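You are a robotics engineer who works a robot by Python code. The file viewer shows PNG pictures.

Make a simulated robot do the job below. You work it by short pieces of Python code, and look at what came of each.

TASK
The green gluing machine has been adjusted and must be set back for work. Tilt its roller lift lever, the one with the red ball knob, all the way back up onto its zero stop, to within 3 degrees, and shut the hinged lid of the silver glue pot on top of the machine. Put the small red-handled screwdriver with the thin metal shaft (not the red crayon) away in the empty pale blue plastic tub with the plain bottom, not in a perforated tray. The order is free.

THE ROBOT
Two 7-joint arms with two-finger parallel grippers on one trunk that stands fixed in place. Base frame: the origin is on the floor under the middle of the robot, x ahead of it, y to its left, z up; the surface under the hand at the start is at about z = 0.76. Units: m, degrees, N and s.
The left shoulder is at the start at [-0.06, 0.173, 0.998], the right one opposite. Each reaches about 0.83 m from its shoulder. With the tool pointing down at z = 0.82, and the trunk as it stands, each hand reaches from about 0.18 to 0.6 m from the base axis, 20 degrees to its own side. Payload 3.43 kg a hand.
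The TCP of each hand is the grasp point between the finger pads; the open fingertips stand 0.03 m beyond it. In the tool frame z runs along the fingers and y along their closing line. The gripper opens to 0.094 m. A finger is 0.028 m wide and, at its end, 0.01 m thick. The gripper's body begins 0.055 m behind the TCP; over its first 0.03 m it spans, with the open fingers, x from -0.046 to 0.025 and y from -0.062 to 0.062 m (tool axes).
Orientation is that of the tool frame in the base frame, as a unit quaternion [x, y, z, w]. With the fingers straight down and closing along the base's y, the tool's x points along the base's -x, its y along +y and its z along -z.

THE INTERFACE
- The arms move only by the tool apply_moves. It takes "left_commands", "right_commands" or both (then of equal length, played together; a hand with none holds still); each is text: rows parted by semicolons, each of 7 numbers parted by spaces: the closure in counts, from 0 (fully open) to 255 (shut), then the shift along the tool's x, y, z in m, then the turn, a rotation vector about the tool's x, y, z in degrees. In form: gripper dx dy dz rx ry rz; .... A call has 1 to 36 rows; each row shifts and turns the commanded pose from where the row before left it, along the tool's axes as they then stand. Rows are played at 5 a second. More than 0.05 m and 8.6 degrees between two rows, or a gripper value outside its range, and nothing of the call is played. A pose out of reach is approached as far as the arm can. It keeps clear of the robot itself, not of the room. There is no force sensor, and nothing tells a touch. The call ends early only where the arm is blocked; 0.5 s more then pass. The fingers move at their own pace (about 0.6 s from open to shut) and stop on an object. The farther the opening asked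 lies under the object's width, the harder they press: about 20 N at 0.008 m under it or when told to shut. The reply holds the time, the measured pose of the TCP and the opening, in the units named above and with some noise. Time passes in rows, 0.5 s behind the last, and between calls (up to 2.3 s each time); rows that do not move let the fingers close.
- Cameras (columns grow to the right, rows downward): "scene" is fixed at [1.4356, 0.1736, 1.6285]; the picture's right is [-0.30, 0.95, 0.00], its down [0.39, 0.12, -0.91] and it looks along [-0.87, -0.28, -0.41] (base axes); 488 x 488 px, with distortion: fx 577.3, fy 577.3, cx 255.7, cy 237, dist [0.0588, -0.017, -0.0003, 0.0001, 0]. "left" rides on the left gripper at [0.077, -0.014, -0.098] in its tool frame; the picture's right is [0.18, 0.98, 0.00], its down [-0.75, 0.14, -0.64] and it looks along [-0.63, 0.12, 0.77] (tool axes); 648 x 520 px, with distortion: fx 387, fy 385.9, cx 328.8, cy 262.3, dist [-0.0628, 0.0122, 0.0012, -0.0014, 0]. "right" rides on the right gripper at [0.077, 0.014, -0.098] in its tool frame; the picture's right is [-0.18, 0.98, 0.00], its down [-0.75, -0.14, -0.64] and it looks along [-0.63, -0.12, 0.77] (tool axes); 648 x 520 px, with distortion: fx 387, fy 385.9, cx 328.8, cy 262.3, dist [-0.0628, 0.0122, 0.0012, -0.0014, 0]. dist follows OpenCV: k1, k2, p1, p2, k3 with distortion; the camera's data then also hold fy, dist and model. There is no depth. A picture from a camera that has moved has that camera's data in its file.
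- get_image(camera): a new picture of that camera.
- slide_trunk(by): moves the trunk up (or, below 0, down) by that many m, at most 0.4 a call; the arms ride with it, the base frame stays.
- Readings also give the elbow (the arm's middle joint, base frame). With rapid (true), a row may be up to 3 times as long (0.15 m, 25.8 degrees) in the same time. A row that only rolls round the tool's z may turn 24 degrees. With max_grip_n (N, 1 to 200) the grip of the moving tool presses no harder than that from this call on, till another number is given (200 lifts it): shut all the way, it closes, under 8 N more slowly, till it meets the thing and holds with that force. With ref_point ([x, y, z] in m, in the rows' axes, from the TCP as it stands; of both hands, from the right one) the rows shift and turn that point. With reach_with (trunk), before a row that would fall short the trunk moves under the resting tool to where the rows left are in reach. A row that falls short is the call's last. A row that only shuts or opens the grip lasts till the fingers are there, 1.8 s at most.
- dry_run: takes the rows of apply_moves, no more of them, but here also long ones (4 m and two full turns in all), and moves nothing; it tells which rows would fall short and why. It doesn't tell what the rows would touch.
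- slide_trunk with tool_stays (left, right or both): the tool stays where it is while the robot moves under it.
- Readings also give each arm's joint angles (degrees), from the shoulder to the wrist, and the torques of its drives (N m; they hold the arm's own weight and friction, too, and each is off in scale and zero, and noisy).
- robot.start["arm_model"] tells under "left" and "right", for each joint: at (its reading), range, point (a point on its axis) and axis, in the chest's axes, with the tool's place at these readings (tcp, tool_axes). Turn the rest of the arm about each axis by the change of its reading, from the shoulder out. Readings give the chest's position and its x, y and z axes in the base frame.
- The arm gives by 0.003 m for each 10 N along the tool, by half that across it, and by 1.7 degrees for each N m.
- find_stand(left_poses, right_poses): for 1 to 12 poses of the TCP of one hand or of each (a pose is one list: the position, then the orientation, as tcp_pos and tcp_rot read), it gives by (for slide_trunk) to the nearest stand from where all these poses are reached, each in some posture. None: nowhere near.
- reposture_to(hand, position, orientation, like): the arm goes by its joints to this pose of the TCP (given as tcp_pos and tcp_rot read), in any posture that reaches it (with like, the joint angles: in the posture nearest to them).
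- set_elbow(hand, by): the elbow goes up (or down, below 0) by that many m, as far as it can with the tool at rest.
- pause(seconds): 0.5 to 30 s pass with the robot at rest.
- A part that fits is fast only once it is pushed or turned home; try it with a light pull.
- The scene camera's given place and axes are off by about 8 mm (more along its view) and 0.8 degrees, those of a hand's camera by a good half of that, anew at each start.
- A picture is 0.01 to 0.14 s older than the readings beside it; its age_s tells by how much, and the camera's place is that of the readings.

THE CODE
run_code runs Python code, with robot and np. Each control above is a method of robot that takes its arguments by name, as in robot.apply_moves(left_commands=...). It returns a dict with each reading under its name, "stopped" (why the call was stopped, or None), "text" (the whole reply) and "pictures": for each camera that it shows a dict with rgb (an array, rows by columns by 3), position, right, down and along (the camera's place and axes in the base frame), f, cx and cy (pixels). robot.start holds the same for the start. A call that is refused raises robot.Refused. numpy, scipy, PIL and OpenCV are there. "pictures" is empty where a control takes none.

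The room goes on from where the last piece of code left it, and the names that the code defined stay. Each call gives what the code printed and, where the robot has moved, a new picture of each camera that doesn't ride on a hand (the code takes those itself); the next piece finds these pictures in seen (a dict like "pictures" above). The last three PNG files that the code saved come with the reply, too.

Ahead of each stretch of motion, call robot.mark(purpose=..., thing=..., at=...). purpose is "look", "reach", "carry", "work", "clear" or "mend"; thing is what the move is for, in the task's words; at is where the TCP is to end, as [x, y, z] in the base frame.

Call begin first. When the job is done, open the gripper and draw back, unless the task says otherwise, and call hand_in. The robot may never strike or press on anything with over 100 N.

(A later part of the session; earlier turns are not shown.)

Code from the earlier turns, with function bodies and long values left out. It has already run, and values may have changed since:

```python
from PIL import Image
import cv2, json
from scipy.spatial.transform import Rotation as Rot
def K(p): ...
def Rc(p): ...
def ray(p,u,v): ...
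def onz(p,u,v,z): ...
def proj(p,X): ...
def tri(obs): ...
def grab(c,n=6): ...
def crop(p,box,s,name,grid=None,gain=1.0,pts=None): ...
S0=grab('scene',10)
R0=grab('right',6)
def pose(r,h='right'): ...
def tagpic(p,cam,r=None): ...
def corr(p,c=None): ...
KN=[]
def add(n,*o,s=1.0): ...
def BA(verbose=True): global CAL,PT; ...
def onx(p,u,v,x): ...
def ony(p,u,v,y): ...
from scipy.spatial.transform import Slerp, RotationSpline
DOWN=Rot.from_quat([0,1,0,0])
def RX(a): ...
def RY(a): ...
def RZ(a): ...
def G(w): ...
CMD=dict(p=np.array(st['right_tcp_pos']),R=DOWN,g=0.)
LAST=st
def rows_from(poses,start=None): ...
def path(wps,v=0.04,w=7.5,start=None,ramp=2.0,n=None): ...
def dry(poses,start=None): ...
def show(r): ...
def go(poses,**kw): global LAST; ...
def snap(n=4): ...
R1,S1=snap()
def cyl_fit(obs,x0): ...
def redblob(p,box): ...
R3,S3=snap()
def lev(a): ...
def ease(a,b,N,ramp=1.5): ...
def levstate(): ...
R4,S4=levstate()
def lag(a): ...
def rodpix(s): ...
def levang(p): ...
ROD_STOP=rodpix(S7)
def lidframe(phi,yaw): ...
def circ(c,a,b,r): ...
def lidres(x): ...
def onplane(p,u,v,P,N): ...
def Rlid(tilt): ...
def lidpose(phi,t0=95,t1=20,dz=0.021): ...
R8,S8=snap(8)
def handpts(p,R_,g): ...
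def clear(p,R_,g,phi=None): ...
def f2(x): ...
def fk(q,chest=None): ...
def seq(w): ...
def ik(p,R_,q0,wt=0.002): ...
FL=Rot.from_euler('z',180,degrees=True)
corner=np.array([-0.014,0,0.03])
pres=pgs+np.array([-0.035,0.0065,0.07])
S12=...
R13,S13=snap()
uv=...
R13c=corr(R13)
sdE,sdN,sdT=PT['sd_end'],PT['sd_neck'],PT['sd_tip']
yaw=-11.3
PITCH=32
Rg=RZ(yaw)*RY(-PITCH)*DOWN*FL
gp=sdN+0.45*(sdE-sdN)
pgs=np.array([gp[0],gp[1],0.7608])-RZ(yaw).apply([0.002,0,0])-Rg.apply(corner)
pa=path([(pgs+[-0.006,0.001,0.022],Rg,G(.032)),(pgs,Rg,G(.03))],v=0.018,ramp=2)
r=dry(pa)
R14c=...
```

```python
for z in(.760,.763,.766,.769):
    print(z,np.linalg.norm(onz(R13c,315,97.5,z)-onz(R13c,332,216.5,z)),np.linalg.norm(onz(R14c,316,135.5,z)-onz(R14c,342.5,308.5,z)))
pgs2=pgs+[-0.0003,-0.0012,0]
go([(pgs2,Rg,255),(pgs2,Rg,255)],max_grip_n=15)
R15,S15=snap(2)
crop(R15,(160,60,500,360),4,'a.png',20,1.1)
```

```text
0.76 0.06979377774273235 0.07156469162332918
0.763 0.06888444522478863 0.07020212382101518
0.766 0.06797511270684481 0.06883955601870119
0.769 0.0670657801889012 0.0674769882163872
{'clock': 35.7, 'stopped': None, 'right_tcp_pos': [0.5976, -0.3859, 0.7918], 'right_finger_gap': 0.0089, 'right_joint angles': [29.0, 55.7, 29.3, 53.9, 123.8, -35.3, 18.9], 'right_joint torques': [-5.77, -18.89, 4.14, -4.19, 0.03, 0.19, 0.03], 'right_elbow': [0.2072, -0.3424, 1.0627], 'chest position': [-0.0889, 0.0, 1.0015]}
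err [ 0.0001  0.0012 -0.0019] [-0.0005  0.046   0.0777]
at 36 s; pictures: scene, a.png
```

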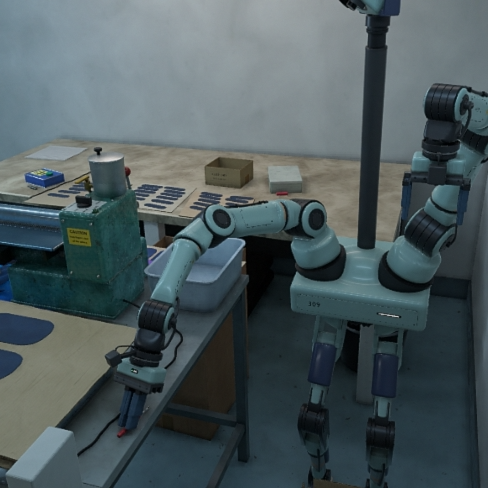

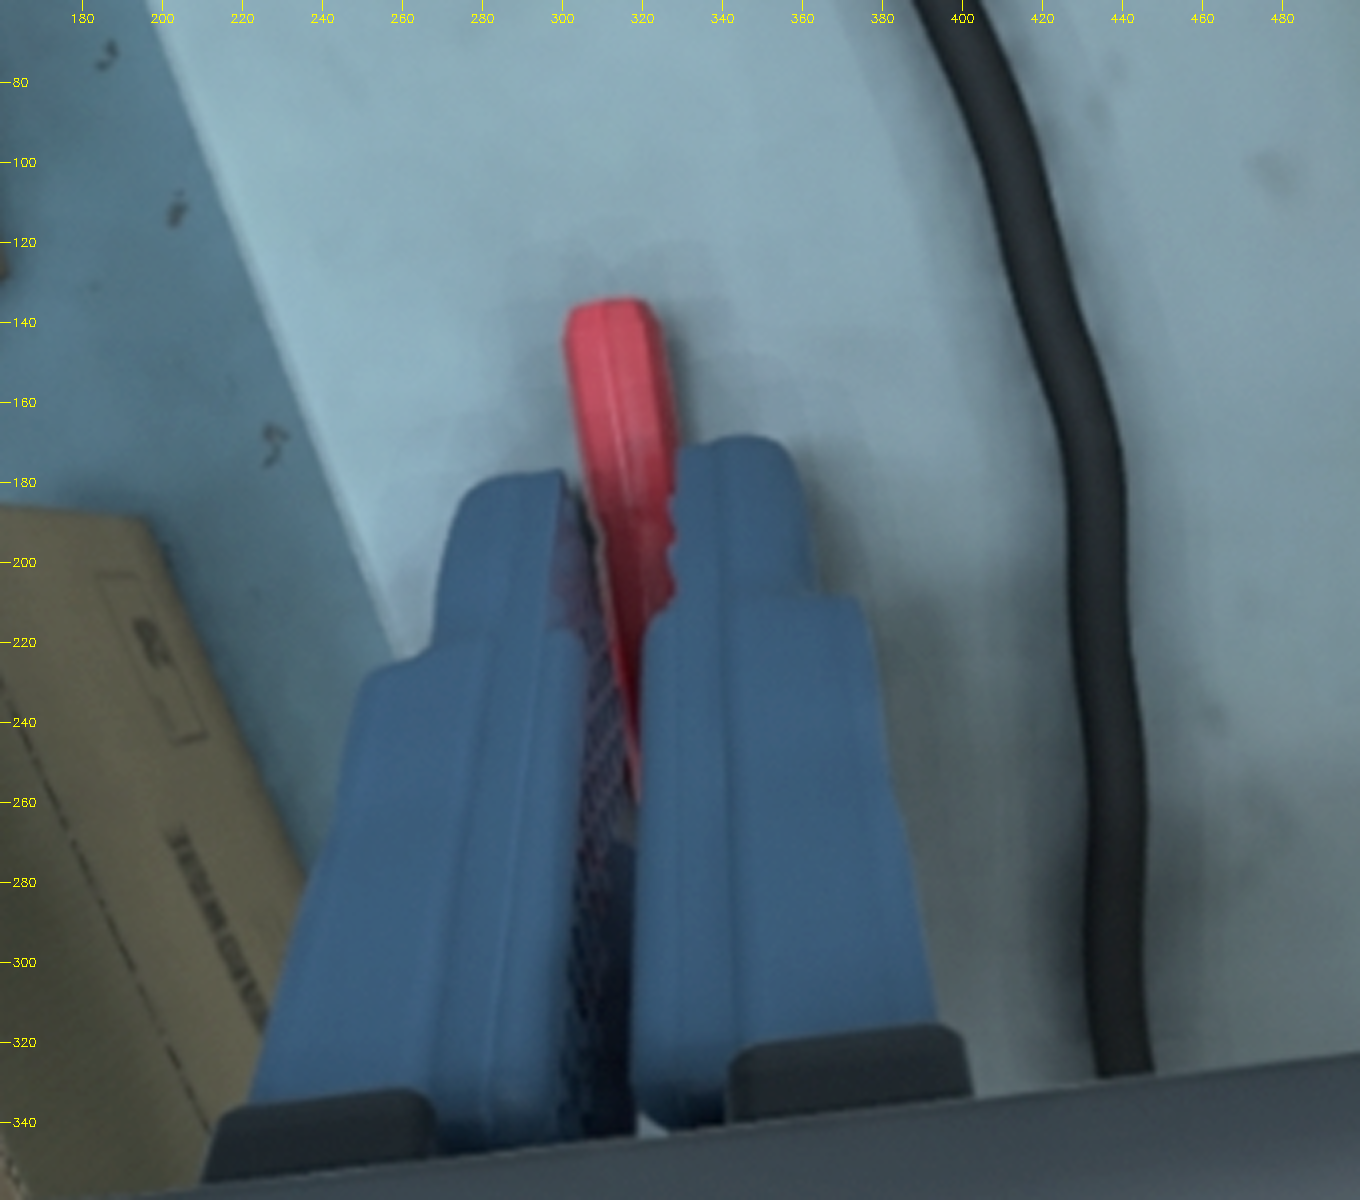

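```python
tg,Rmg=pose(LAST)
SDT=(np.array([sdE+(sdT-sdE)*s for s in np.linspace(0,1,8)])-tg)@Rmg
Rt=RZ(-55)*RY(-31)*DOWN*FL;s2=Slerp([0,1],Rot.concatenate([Rg,Rt]))
ptub=np.array([0.06,-0.505,0.798]);above=np.array([0.075,-0.503,0.895])
def tubclear(p,R_,g):
    P=np.vstack([handpts(p,R_,g),p+R_.apply(SDT),p+R_.apply(np.array([[sx*.04,sy*.04,z] for sx in(-1,0,1) for sy in(-1,0,1) for z in(-.13,-.17,-.21)]))])
    dx=np.abs(P[:,0]-0.007)-0.149;dy=np.abs(P[:,1]+0.481)-0.107
    f=np.clip((0.867-P[:,2])/0.1,0,1)*0.016
    dx=dx+f;dy=dy+f
    sd=np.hypot(np.clip(dx,0,None),np.clip(dy,0,None))+np.minimum(np.maximum(dx,dy),0)
    dt=np.hypot(np.clip(np.abs(sd)-.005,0,None),np.clip(P[:,2]-.868,0,None)).min()
    dc=np.linalg.norm(np.c_[np.clip(.39-P[:,0],0,None),np.clip(P[:,1]+.458,0,None),np.clip(P[:,2]-.856,0,None)],axis=1).min()
    dm=np.linalg.norm(np.c_[np.clip(P[:,0]-.27,0,None),np.clip(P[:,1]+.63,0,None),np.clip(P[:,2]-1.09,0,None)],axis=1).min()
    return np.round([dt,dc,dm,P[:,2].min()],3)
pa=path([(pgs2+[-0.008,0.002,0.04],Rg,255),([0.53,-0.388,0.905],s2(.05),255),([0.40,-0.415,0.945],s2(.3),255),([0.26,-0.465,0.95],s2(.65),255),([0.125,-0.497,0.935],s2(.95),255),(above,Rt,255)],v=0.042,w=7,ramp=3)
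pb=path([([0.063,-0.505,0.84],Rt,255),(ptub,Rt,255)],v=0.022,ramp=2,start=dict(p=above,R=Rt,g=255))
for x in pa+pb: print(x[0],tubclear(*x))
dry(pa+pb+[(ptub+[0,0,.06],Rt,200),(ptub+[0.0,0,.12],Rt,100),(ptub+[0.0,0,.18],Rt,0)])
```

```text
[ 0.5966 -0.3864  0.8031] [0.3   0.012 0.292 0.77 ]
[ 0.5921 -0.3852  0.8249] [0.303 0.019 0.29  0.792]
[ 0.5783 -0.3854  0.8568] [0.304 0.033 0.283 0.824]
[ 0.5519 -0.3866  0.8884] [0.295 0.056 0.265 0.856]
[ 0.5179 -0.3892  0.9115] [0.271 0.062 0.245 0.879]
[ 0.4803 -0.3956  0.9274] [0.244 0.064 0.225 0.895]
[ 0.4416 -0.4044  0.9387] [0.215 0.065 0.207 0.906]
[ 0.402  -0.4145  0.9449] [0.182 0.064 0.186 0.912]
[ 0.3627 -0.427   0.9472] [0.151 0.066 0.159 0.914]
[ 0.3242 -0.4419  0.9488] [0.126 0.073 0.138 0.916]
[ 0.2856 -0.4567  0.9498] [0.096 0.097 0.124 0.917]
[ 0.2461 -0.4689  0.9498] [0.069 0.13  0.109 0.917]
[ 0.2063 -0.4796  0.9476] [0.054 0.167 0.097 0.915]
[ 0.1664 -0.4892  0.9428] [0.042 0.204 0.088 0.91 ]
[ 0.1265 -0.4968  0.9353] [0.037 0.243 0.08  0.902]
[ 0.0969 -0.5009  0.9179] [0.037 0.27  0.076 0.885]
[ 0.0814 -0.5025  0.902 ] [0.045 0.28  0.074 0.869]
[ 0.075 -0.503  0.895] [0.045 0.284 0.074 0.862]
[ 0.0732 -0.5033  0.889 ] [0.044 0.283 0.074 0.856]
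[ 0.0694 -0.5041  0.8748] [0.041 0.283 0.073 0.842]
[ 0.0654 -0.5048  0.8564] [0.035 0.282 0.072 0.823]
[ 0.0628 -0.505   0.8377] [0.028 0.281 0.072 0.805]
[ 0.061  -0.505   0.8189] [0.021 0.281 0.072 0.786]
[ 0.0601 -0.505   0.8043] [0.012 0.281 0.072 0.771]
[ 0.06  -0.505  0.798] [0.01  0.281 0.072 0.765]
28 rows: every row is in reach
at 36 s; pictures: scene
```

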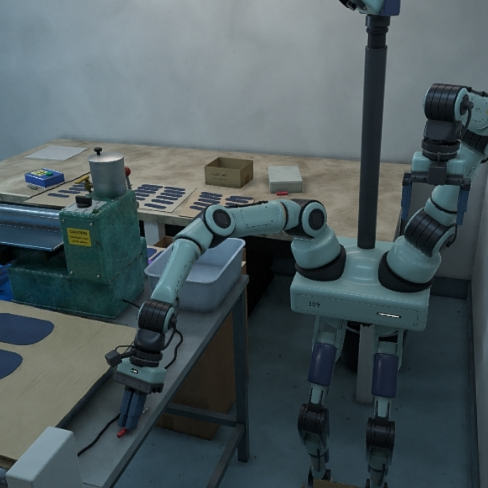

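```python
ptub=np.array([0.06,-0.514,0.798]);above=np.array([0.075,-0.509,0.895])
pa=path([(pgs2+[-0.008,0.002,0.04],Rg,255),([0.53,-0.388,0.905],s2(.05),255),([0.40,-0.415,0.945],s2(.3),255),([0.26,-0.467,0.95],s2(.65),255),([0.125,-0.502,0.935],s2(.95),255),(above,Rt,255)],v=0.042,w=7,ramp=3)
r=dry(pa)
if 'every row' in r['text']:
    robot.mark(purpose='carry',thing='small red-handled screwdriver',at=ptub.tolist())
    go(pa)
    R16,S16=snap()
    R16c=corr(R16)
    crop(R16,(0,0,648,400),2,'a.png',20,1.0,pts=proj(R16c,np.vstack([ptub+Rt.apply(SDT)])))
    crop(S16,(100,160,300,340),6,'b.png',10,1.3)
```

```text
19 rows: every row is in reach
{'clock': 40.0, 'stopped': None, 'right_tcp_pos': [0.0759, -0.504, 0.8956], 'right_finger_gap': 0.0089, 'right_joint angles': [32.9, -17.1, -33.9, 142.8, 140.4, 0.2, 21.6], 'right_joint torques': [0.66, -6.0, 1.66, -4.22, 0.1, 0.62, 0.09], 'right_elbow': [-0.0811, -0.2616, 1.3067], 'chest position': [-0.0886, -0.0001, 1.0017]}
err [0.0009 0.005  0.0006] [0.0968 0.0881 0.0043]
at 40 s; pictures: scene, a.png, b.png
```

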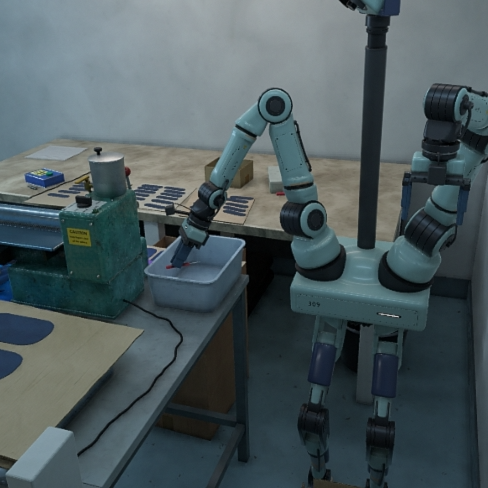

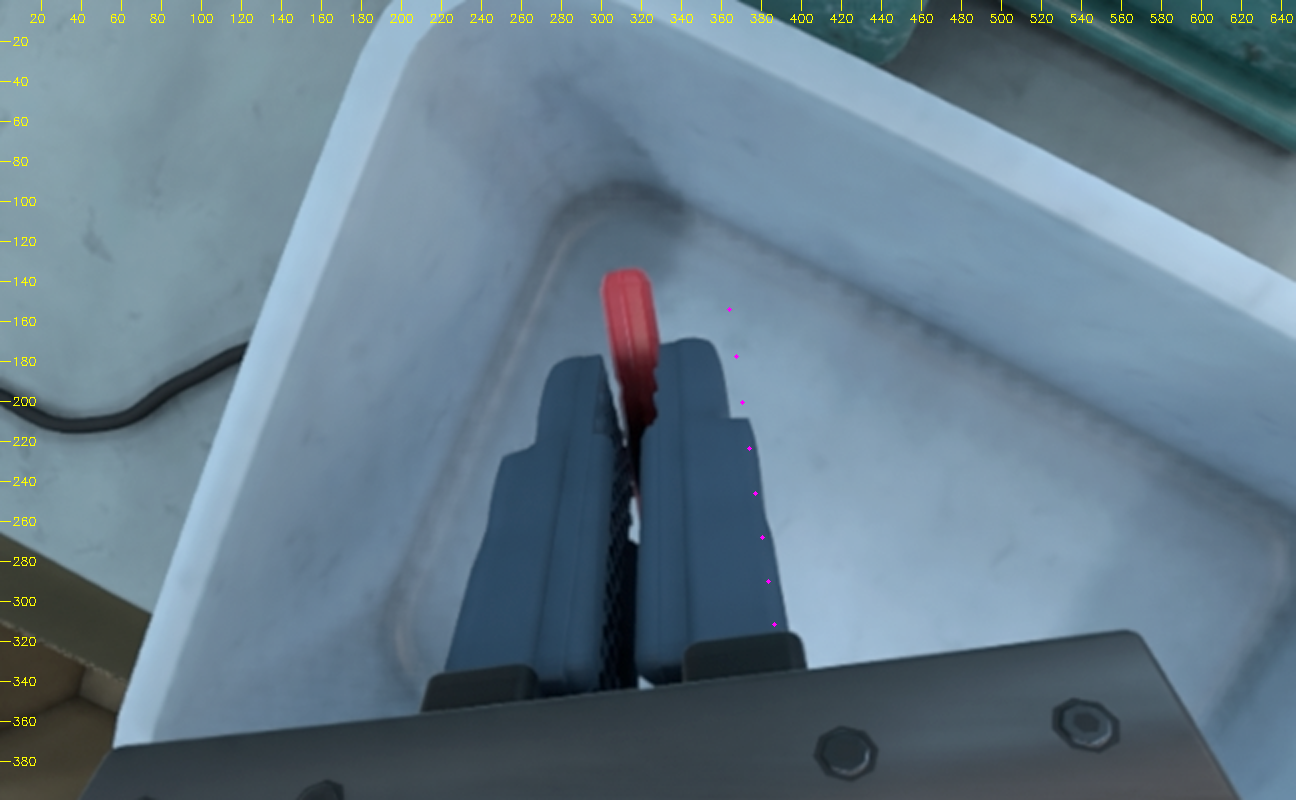

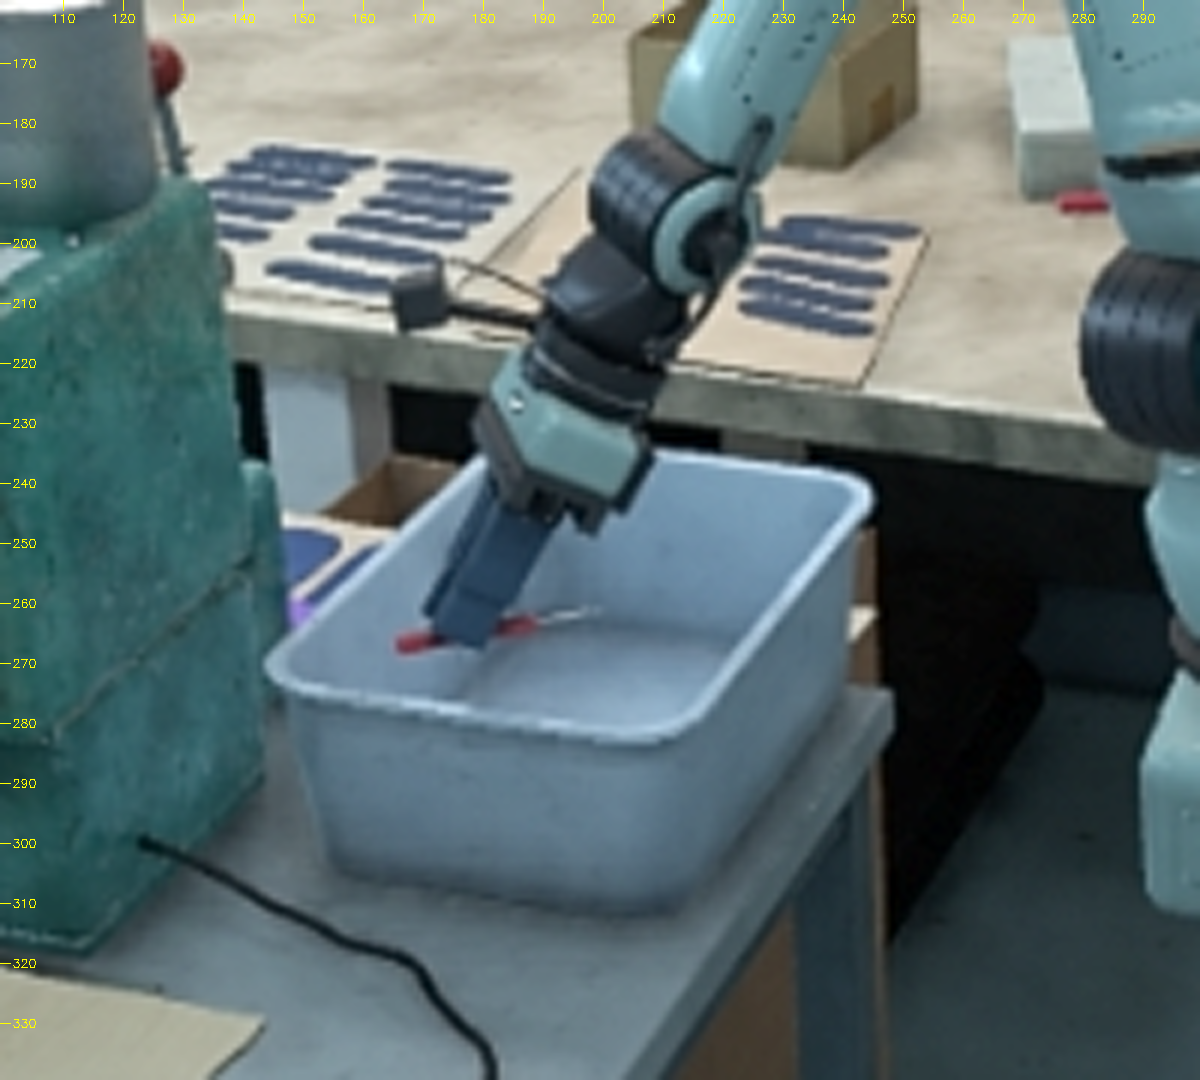

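```python
Rr=corr(R0)
for z in(.76,.765,.77,.775):
    print(z,'y edge',[round(onz(R16c,u,v,z)[1],4) for u,v in[(400,137),(500,189),(600,241)]],[round(onz(Rr,u,v,z)[1],4) for u,v in[(261,160),(240,100),(214,20)]],
      'x edge',[round(onz(R16c,u,v,z)[0],4) for u,v in[(267,140),(232,215)]],[round(onz(Rr,u,v,z)[0],4) for u,v in[(290,183),(370,170)]])
pb=path([([0.063,-0.513,0.84],Rt,255),(ptub+[0,0,0.001],Rt,255)],v=0.022,ramp=2.5)
r=dry(pb)
if 'every row' in r['text']:
    go(pb)
    R17,S17=snap()
    crop(R17,(0,0,648,400),2,'a.png',20,1.0)
    crop(S17,(100,160,300,340),6,'b.png',10,1.3)
```

```text
0.76 y edge [np.float64(-0.5701), np.float64(-0.5689), np.float64(-0.5687)] [np.float64(-0.5743), np.float64(-0.5772), np.float64(-0.578)] x edge [np.float64(0.147), np.float64(0.1483)] [np.float64(0.1407), np.float64(0.1414)]
0.765 y edge [np.float64(-0.5692), np.float64(-0.5681), np.float64(-0.5679)] [np.float64(-0.573), np.float64(-0.5758), np.float64(-0.5766)] x edge [np.float64(0.1455), np.float64(0.1468)] [np.float64(0.1382), np.float64(0.1389)]
0.77 y edge [np.float64(-0.5683), np.float64(-0.5672), np.float64(-0.567)] [np.float64(-0.5717), np.float64(-0.5744), np.float64(-0.5752)] x edge [np.float64(0.1441), np.float64(0.1454)] [np.float64(0.1357), np.float64(0.1363)]
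0.775 y edge [np.float64(-0.5674), np.float64(-0.5663), np.float64(-0.5662)] [np.float64(-0.5703), np.float64(-0.5731), np.float64(-0.5739)] x edge [np.float64(0.1426), np.float64(0.1439)] [np.float64(0.1332), np.float64(0.1338)]
7 rows: every row is in reach
{'clock': 41.9, 'stopped': None, 'right_tcp_pos': [0.0608, -0.5123, 0.7989], 'right_finger_gap': 0.0089, 'right_joint angles': [33.7, 9.3, -43.9, 144.0, 138.5, 29.4, 24.9], 'right_joint torques': [-0.05, -9.4, -0.59, -2.65, 0.21, 0.6, 0.03], 'right_elbow': [0.0308, -0.3389, 1.2616], 'chest position': [-0.0887, -0.0001, 1.0017]}
err [ 0.0008  0.0017 -0.0001] [ 0.0928 -0.1587  0.0598]
at 42 s; pictures: scene, a.png, b.png
```

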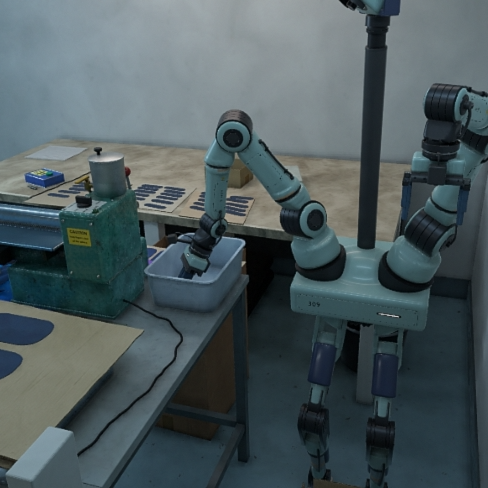

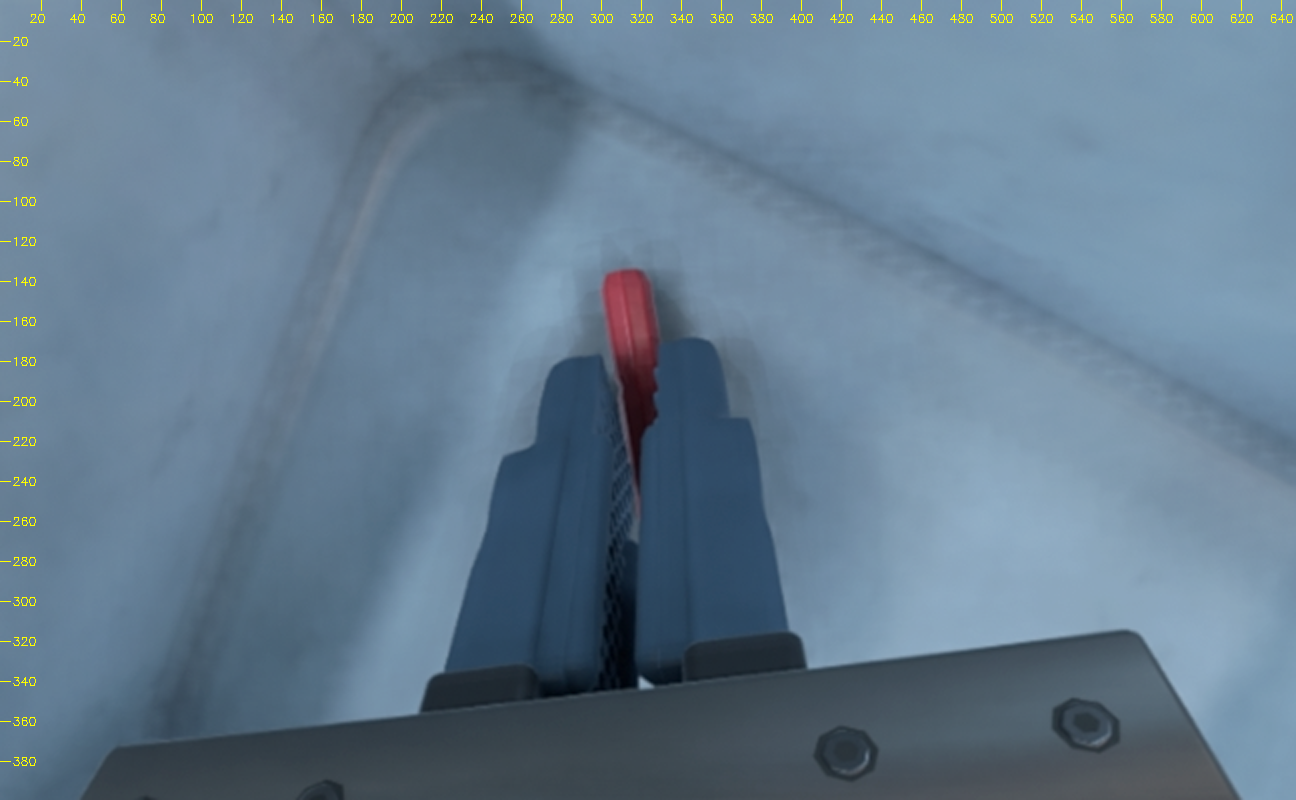

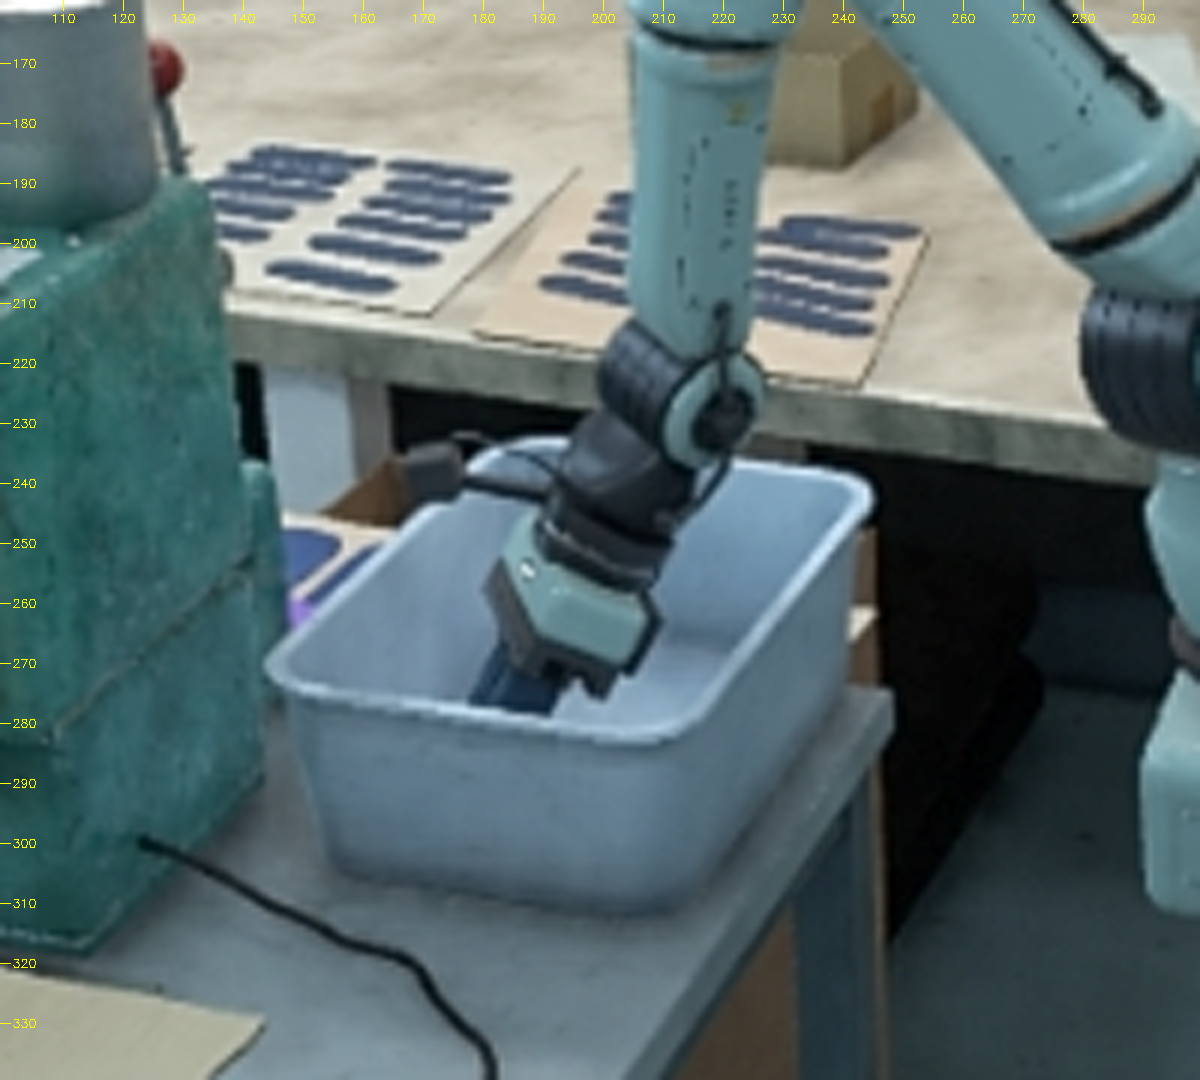

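```python
p0=CMD['p'].copy()+[0,0,-0.002]
Re=RZ(-55)*RY(-15)*DOWN*FL;s3=Slerp([0,1],Rot.concatenate([Rt,Re]))
pend=np.array([0.06,-0.475,1.0])
rows=[(p0,Rt,255),(p0,Rt,G(.03)),(p0,Rt,G(.03))]
rows+=path([(p0+[0,0.002,0.05],Rt,G(.04)),([0.06,-0.498,0.92],s3(.5),G(.075)),(pend,Re,0)],v=0.04,w=6,ramp=2,start=dict(p=p0,R=Rt,g=G(.03)))
for x in rows: print(x[0],tubclear(*x))
r=dry(rows)
if 'every row' in r['text']:
    robot.mark(purpose='clear',thing='small red-handled screwdriver',at=pend.tolist())
    go(rows)
    R18,S18=snap(8)
    print(ROD_STOP,rodpix(S18))
    crop(R18,(0,0,648,400),2,'a.png',20,1.0)
    crop(S18,(40,110,290,360),5,'b.png',10,1.3)
    d=np.abs(S18['rgb'].astype(int)-S0['rgb'].astype(int)).sum(2)
    Image.fromarray(np.clip(d*3,0,255).astype(np.uint8)).resize((976,976)).save('c.png')
```

```text
[ 0.06  -0.514  0.797] [0.018 0.281 0.063 0.764]
[ 0.06  -0.514  0.797] [0.017 0.281 0.063 0.764]
[ 0.06  -0.514  0.797] [0.017 0.281 0.063 0.764]
[ 0.06   -0.5139  0.8081] [0.019 0.281 0.063 0.775]
[ 0.06   -0.5128  0.8341] [0.023 0.283 0.064 0.801]
[ 0.06   -0.5096  0.8673] [0.028 0.286 0.064 0.834]
[ 0.06   -0.5028  0.9   ] [0.036 0.28  0.065 0.867]
[ 0.06   -0.495   0.9324] [0.055 0.28  0.067 0.899]
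[ 0.06   -0.4862  0.9646] [0.08  0.285 0.071 0.93 ]
[ 0.06   -0.4785  0.9894] [0.1   0.292 0.075 0.953]
[ 0.06  -0.475  1.   ] [0.11  0.295 0.078 0.963]
11 rows: every row is in reach
{'clock': 44.9, 'stopped': None, 'right_tcp_pos': [0.0628, -0.4719, 0.9994], 'right_finger_gap': 0.0928, 'right_joint angles': [8.4, -39.3, -32.3, 127.9, 140.6, -55.4, 26.2], 'right_joint torques': [0.73, 0.21, 3.47, -5.74, -0.04, 0.13, -0.01], 'right_elbow': [-0.2022, -0.2605, 1.2785], 'chest position': [-0.0888, -0.0001, 1.0017]}
err [ 0.0028  0.0031 -0.0006] [ 0.0419 -0.0573 -0.2388]
[127.77 127.91 128.05 128.18 128.88 129.19 128.8  128.92] [127.79 127.93 128.05 128.19 128.87 129.18 128.81 128.93]
at 45 s; pictures: scene, a.png, b.png, c.png
```

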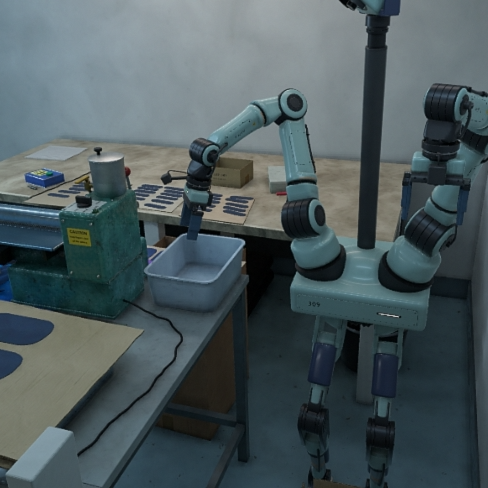

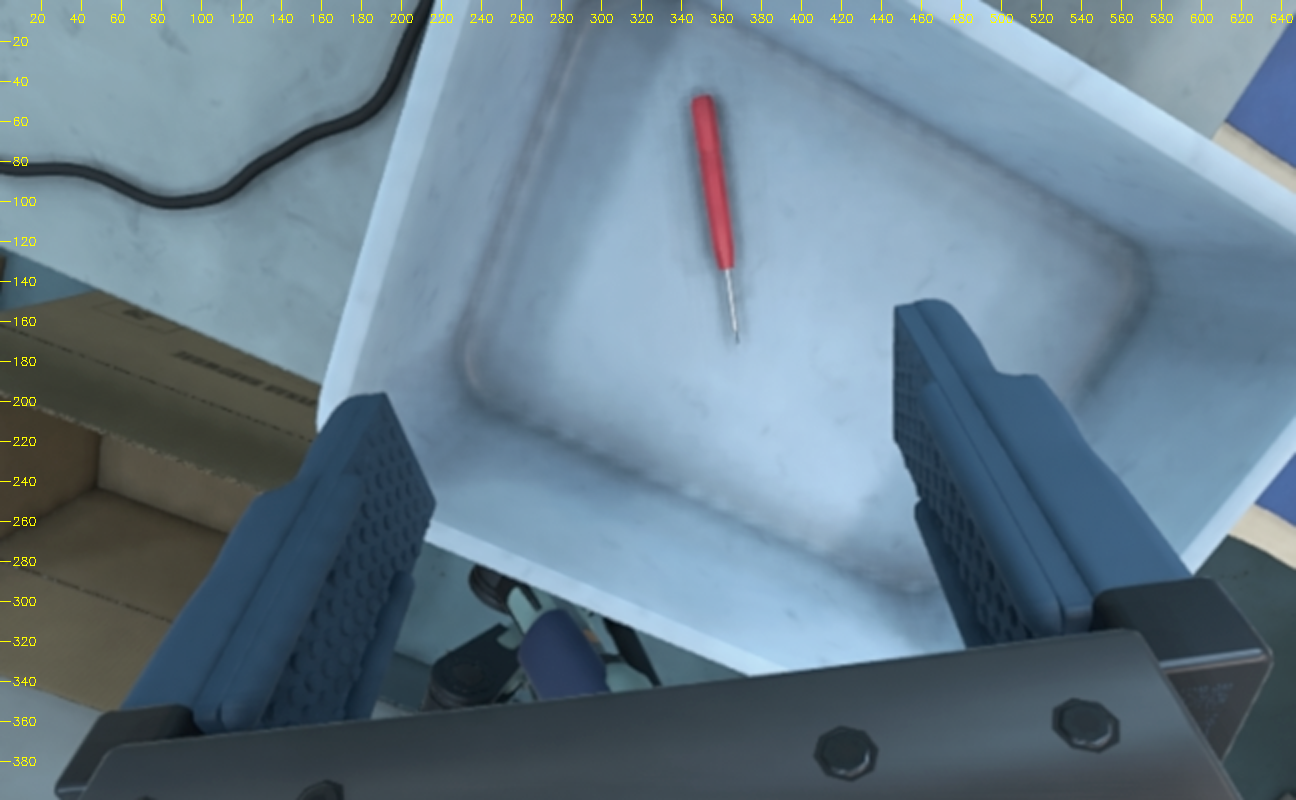

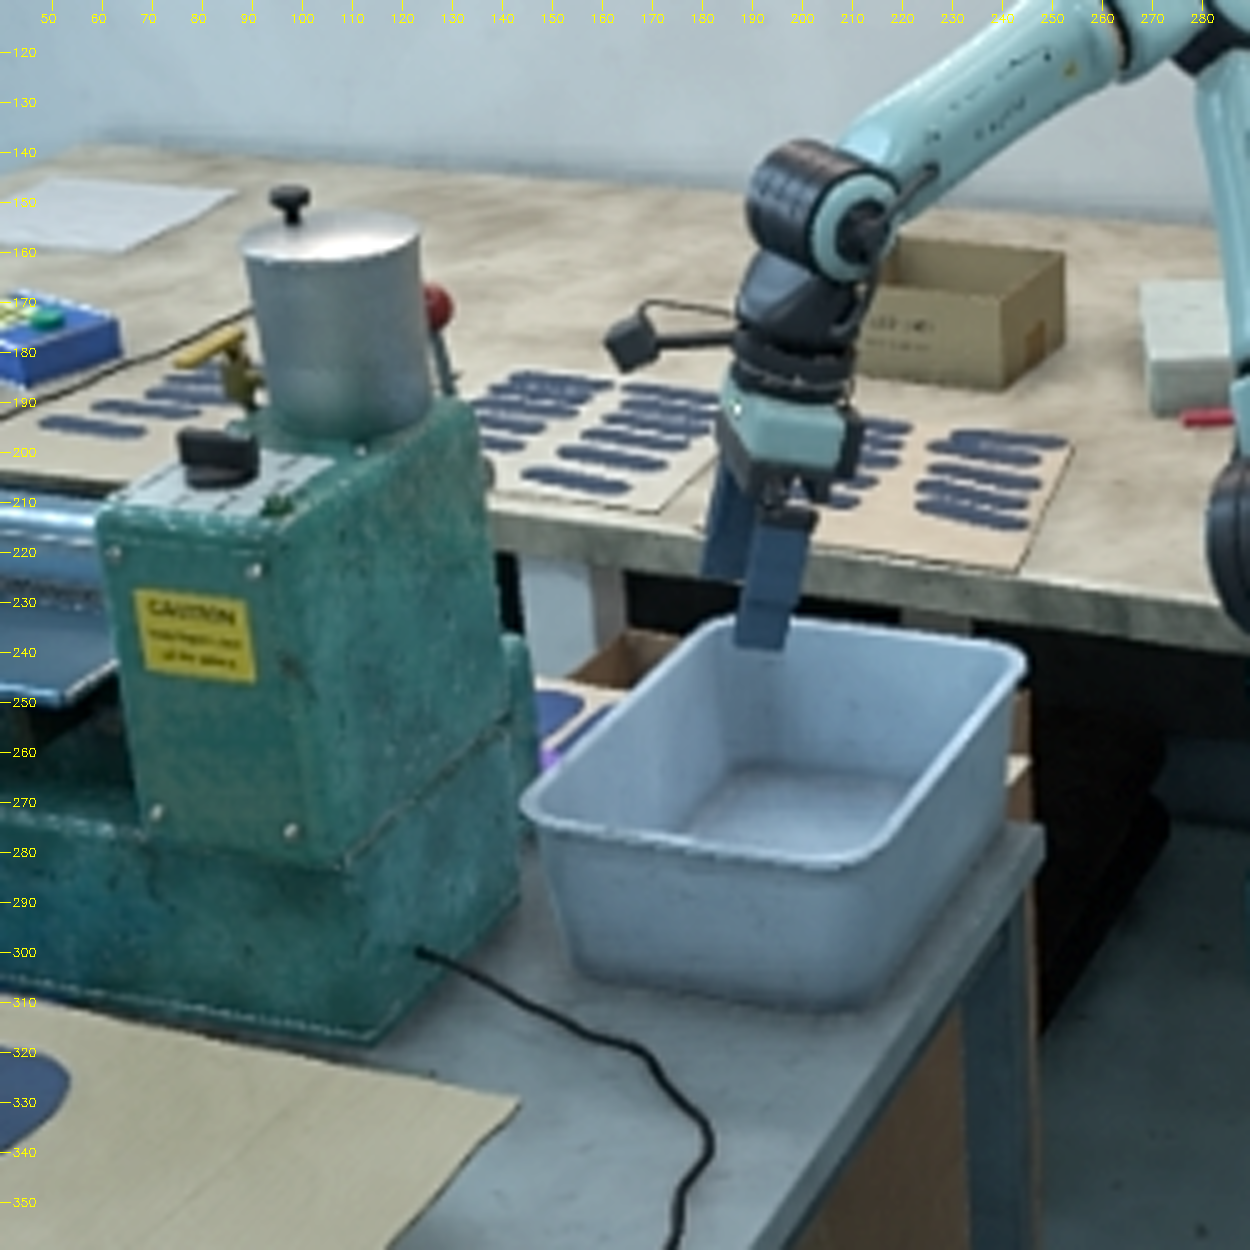

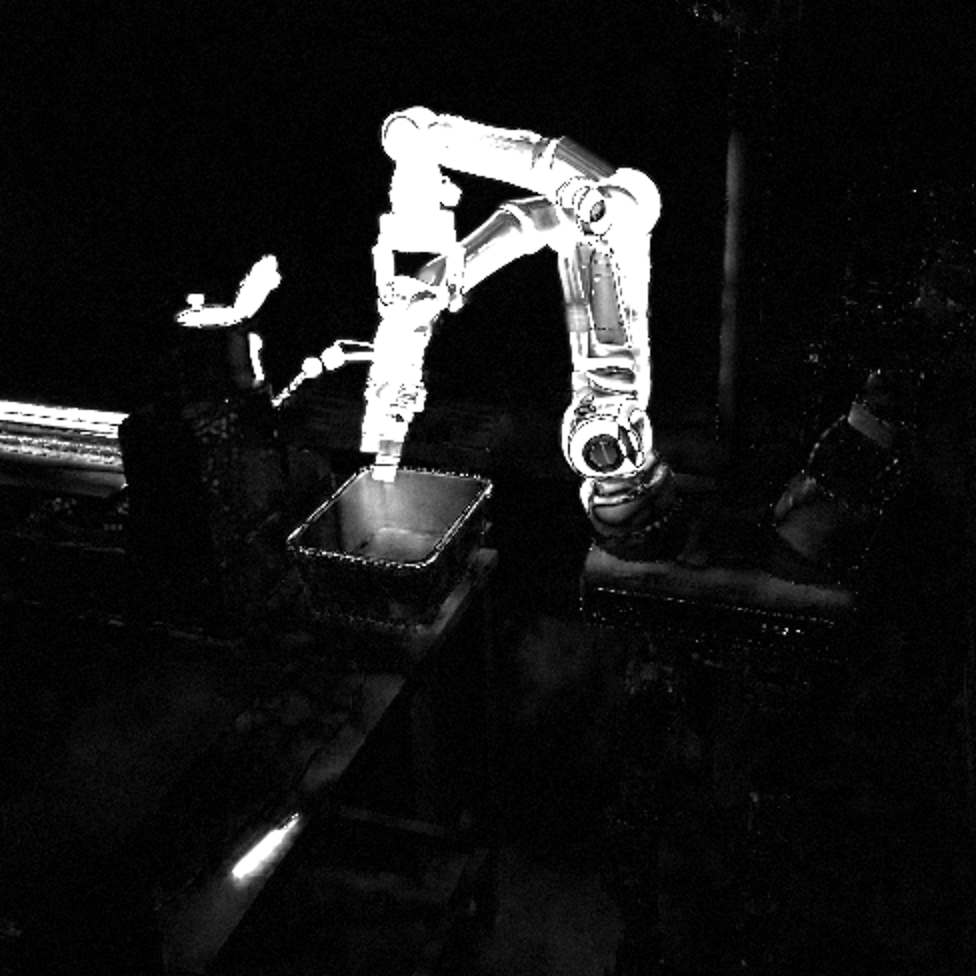

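```python
def sh(a,b,box):
    x0,y0,x1,y1=box
    A=cv2.cvtColor(a['rgb'][y0:y1,x0:x1],cv2.COLOR_RGB2GRAY).astype(np.float32);B=cv2.cvtColor(b['rgb'][y0:y1,x0:x1],cv2.COLOR_RGB2GRAY).astype(np.float32)
    w=np.eye(2,3,dtype=np.float32)
    try: _,w=cv2.findTransformECC(A,B,w,cv2.MOTION_TRANSLATION,(3,100,1e-5),None,3)
    except Exception as e: return None
    return np.round(w[:,2],2)
for n,s in dict(S1=S1,S3=S3,S4=S4,S8=S8,S12=S12,S16=S16,S17=S17,S18=S18).items():
    print(n,'tub',sh(S0,s,(200,272,225,290)),'roller top',np.argmin(np.diff(s['rgb'][195:215,10:40,0].astype(float).mean(1)))+195)
```

```text
S1 tub [ 0.16 -0.02] roller top 208
S3 tub [ 0.13 -0.04] roller top 208
S4 tub [ 0.11 -0.03] roller top 210
S8 tub [0.21 0.03] roller top 202
S12 tub [-0.04 -0.05] roller top 202
S16 tub [0.38 0.04] roller top 202
S17 tub [ 1.44 -0.08] roller top 202
S18 tub [-0.16 -0.11] roller top 202
at 45 s; pictures: none, as the robot has not moved
```

Request:
hand_in()

```text
Handed in.
```

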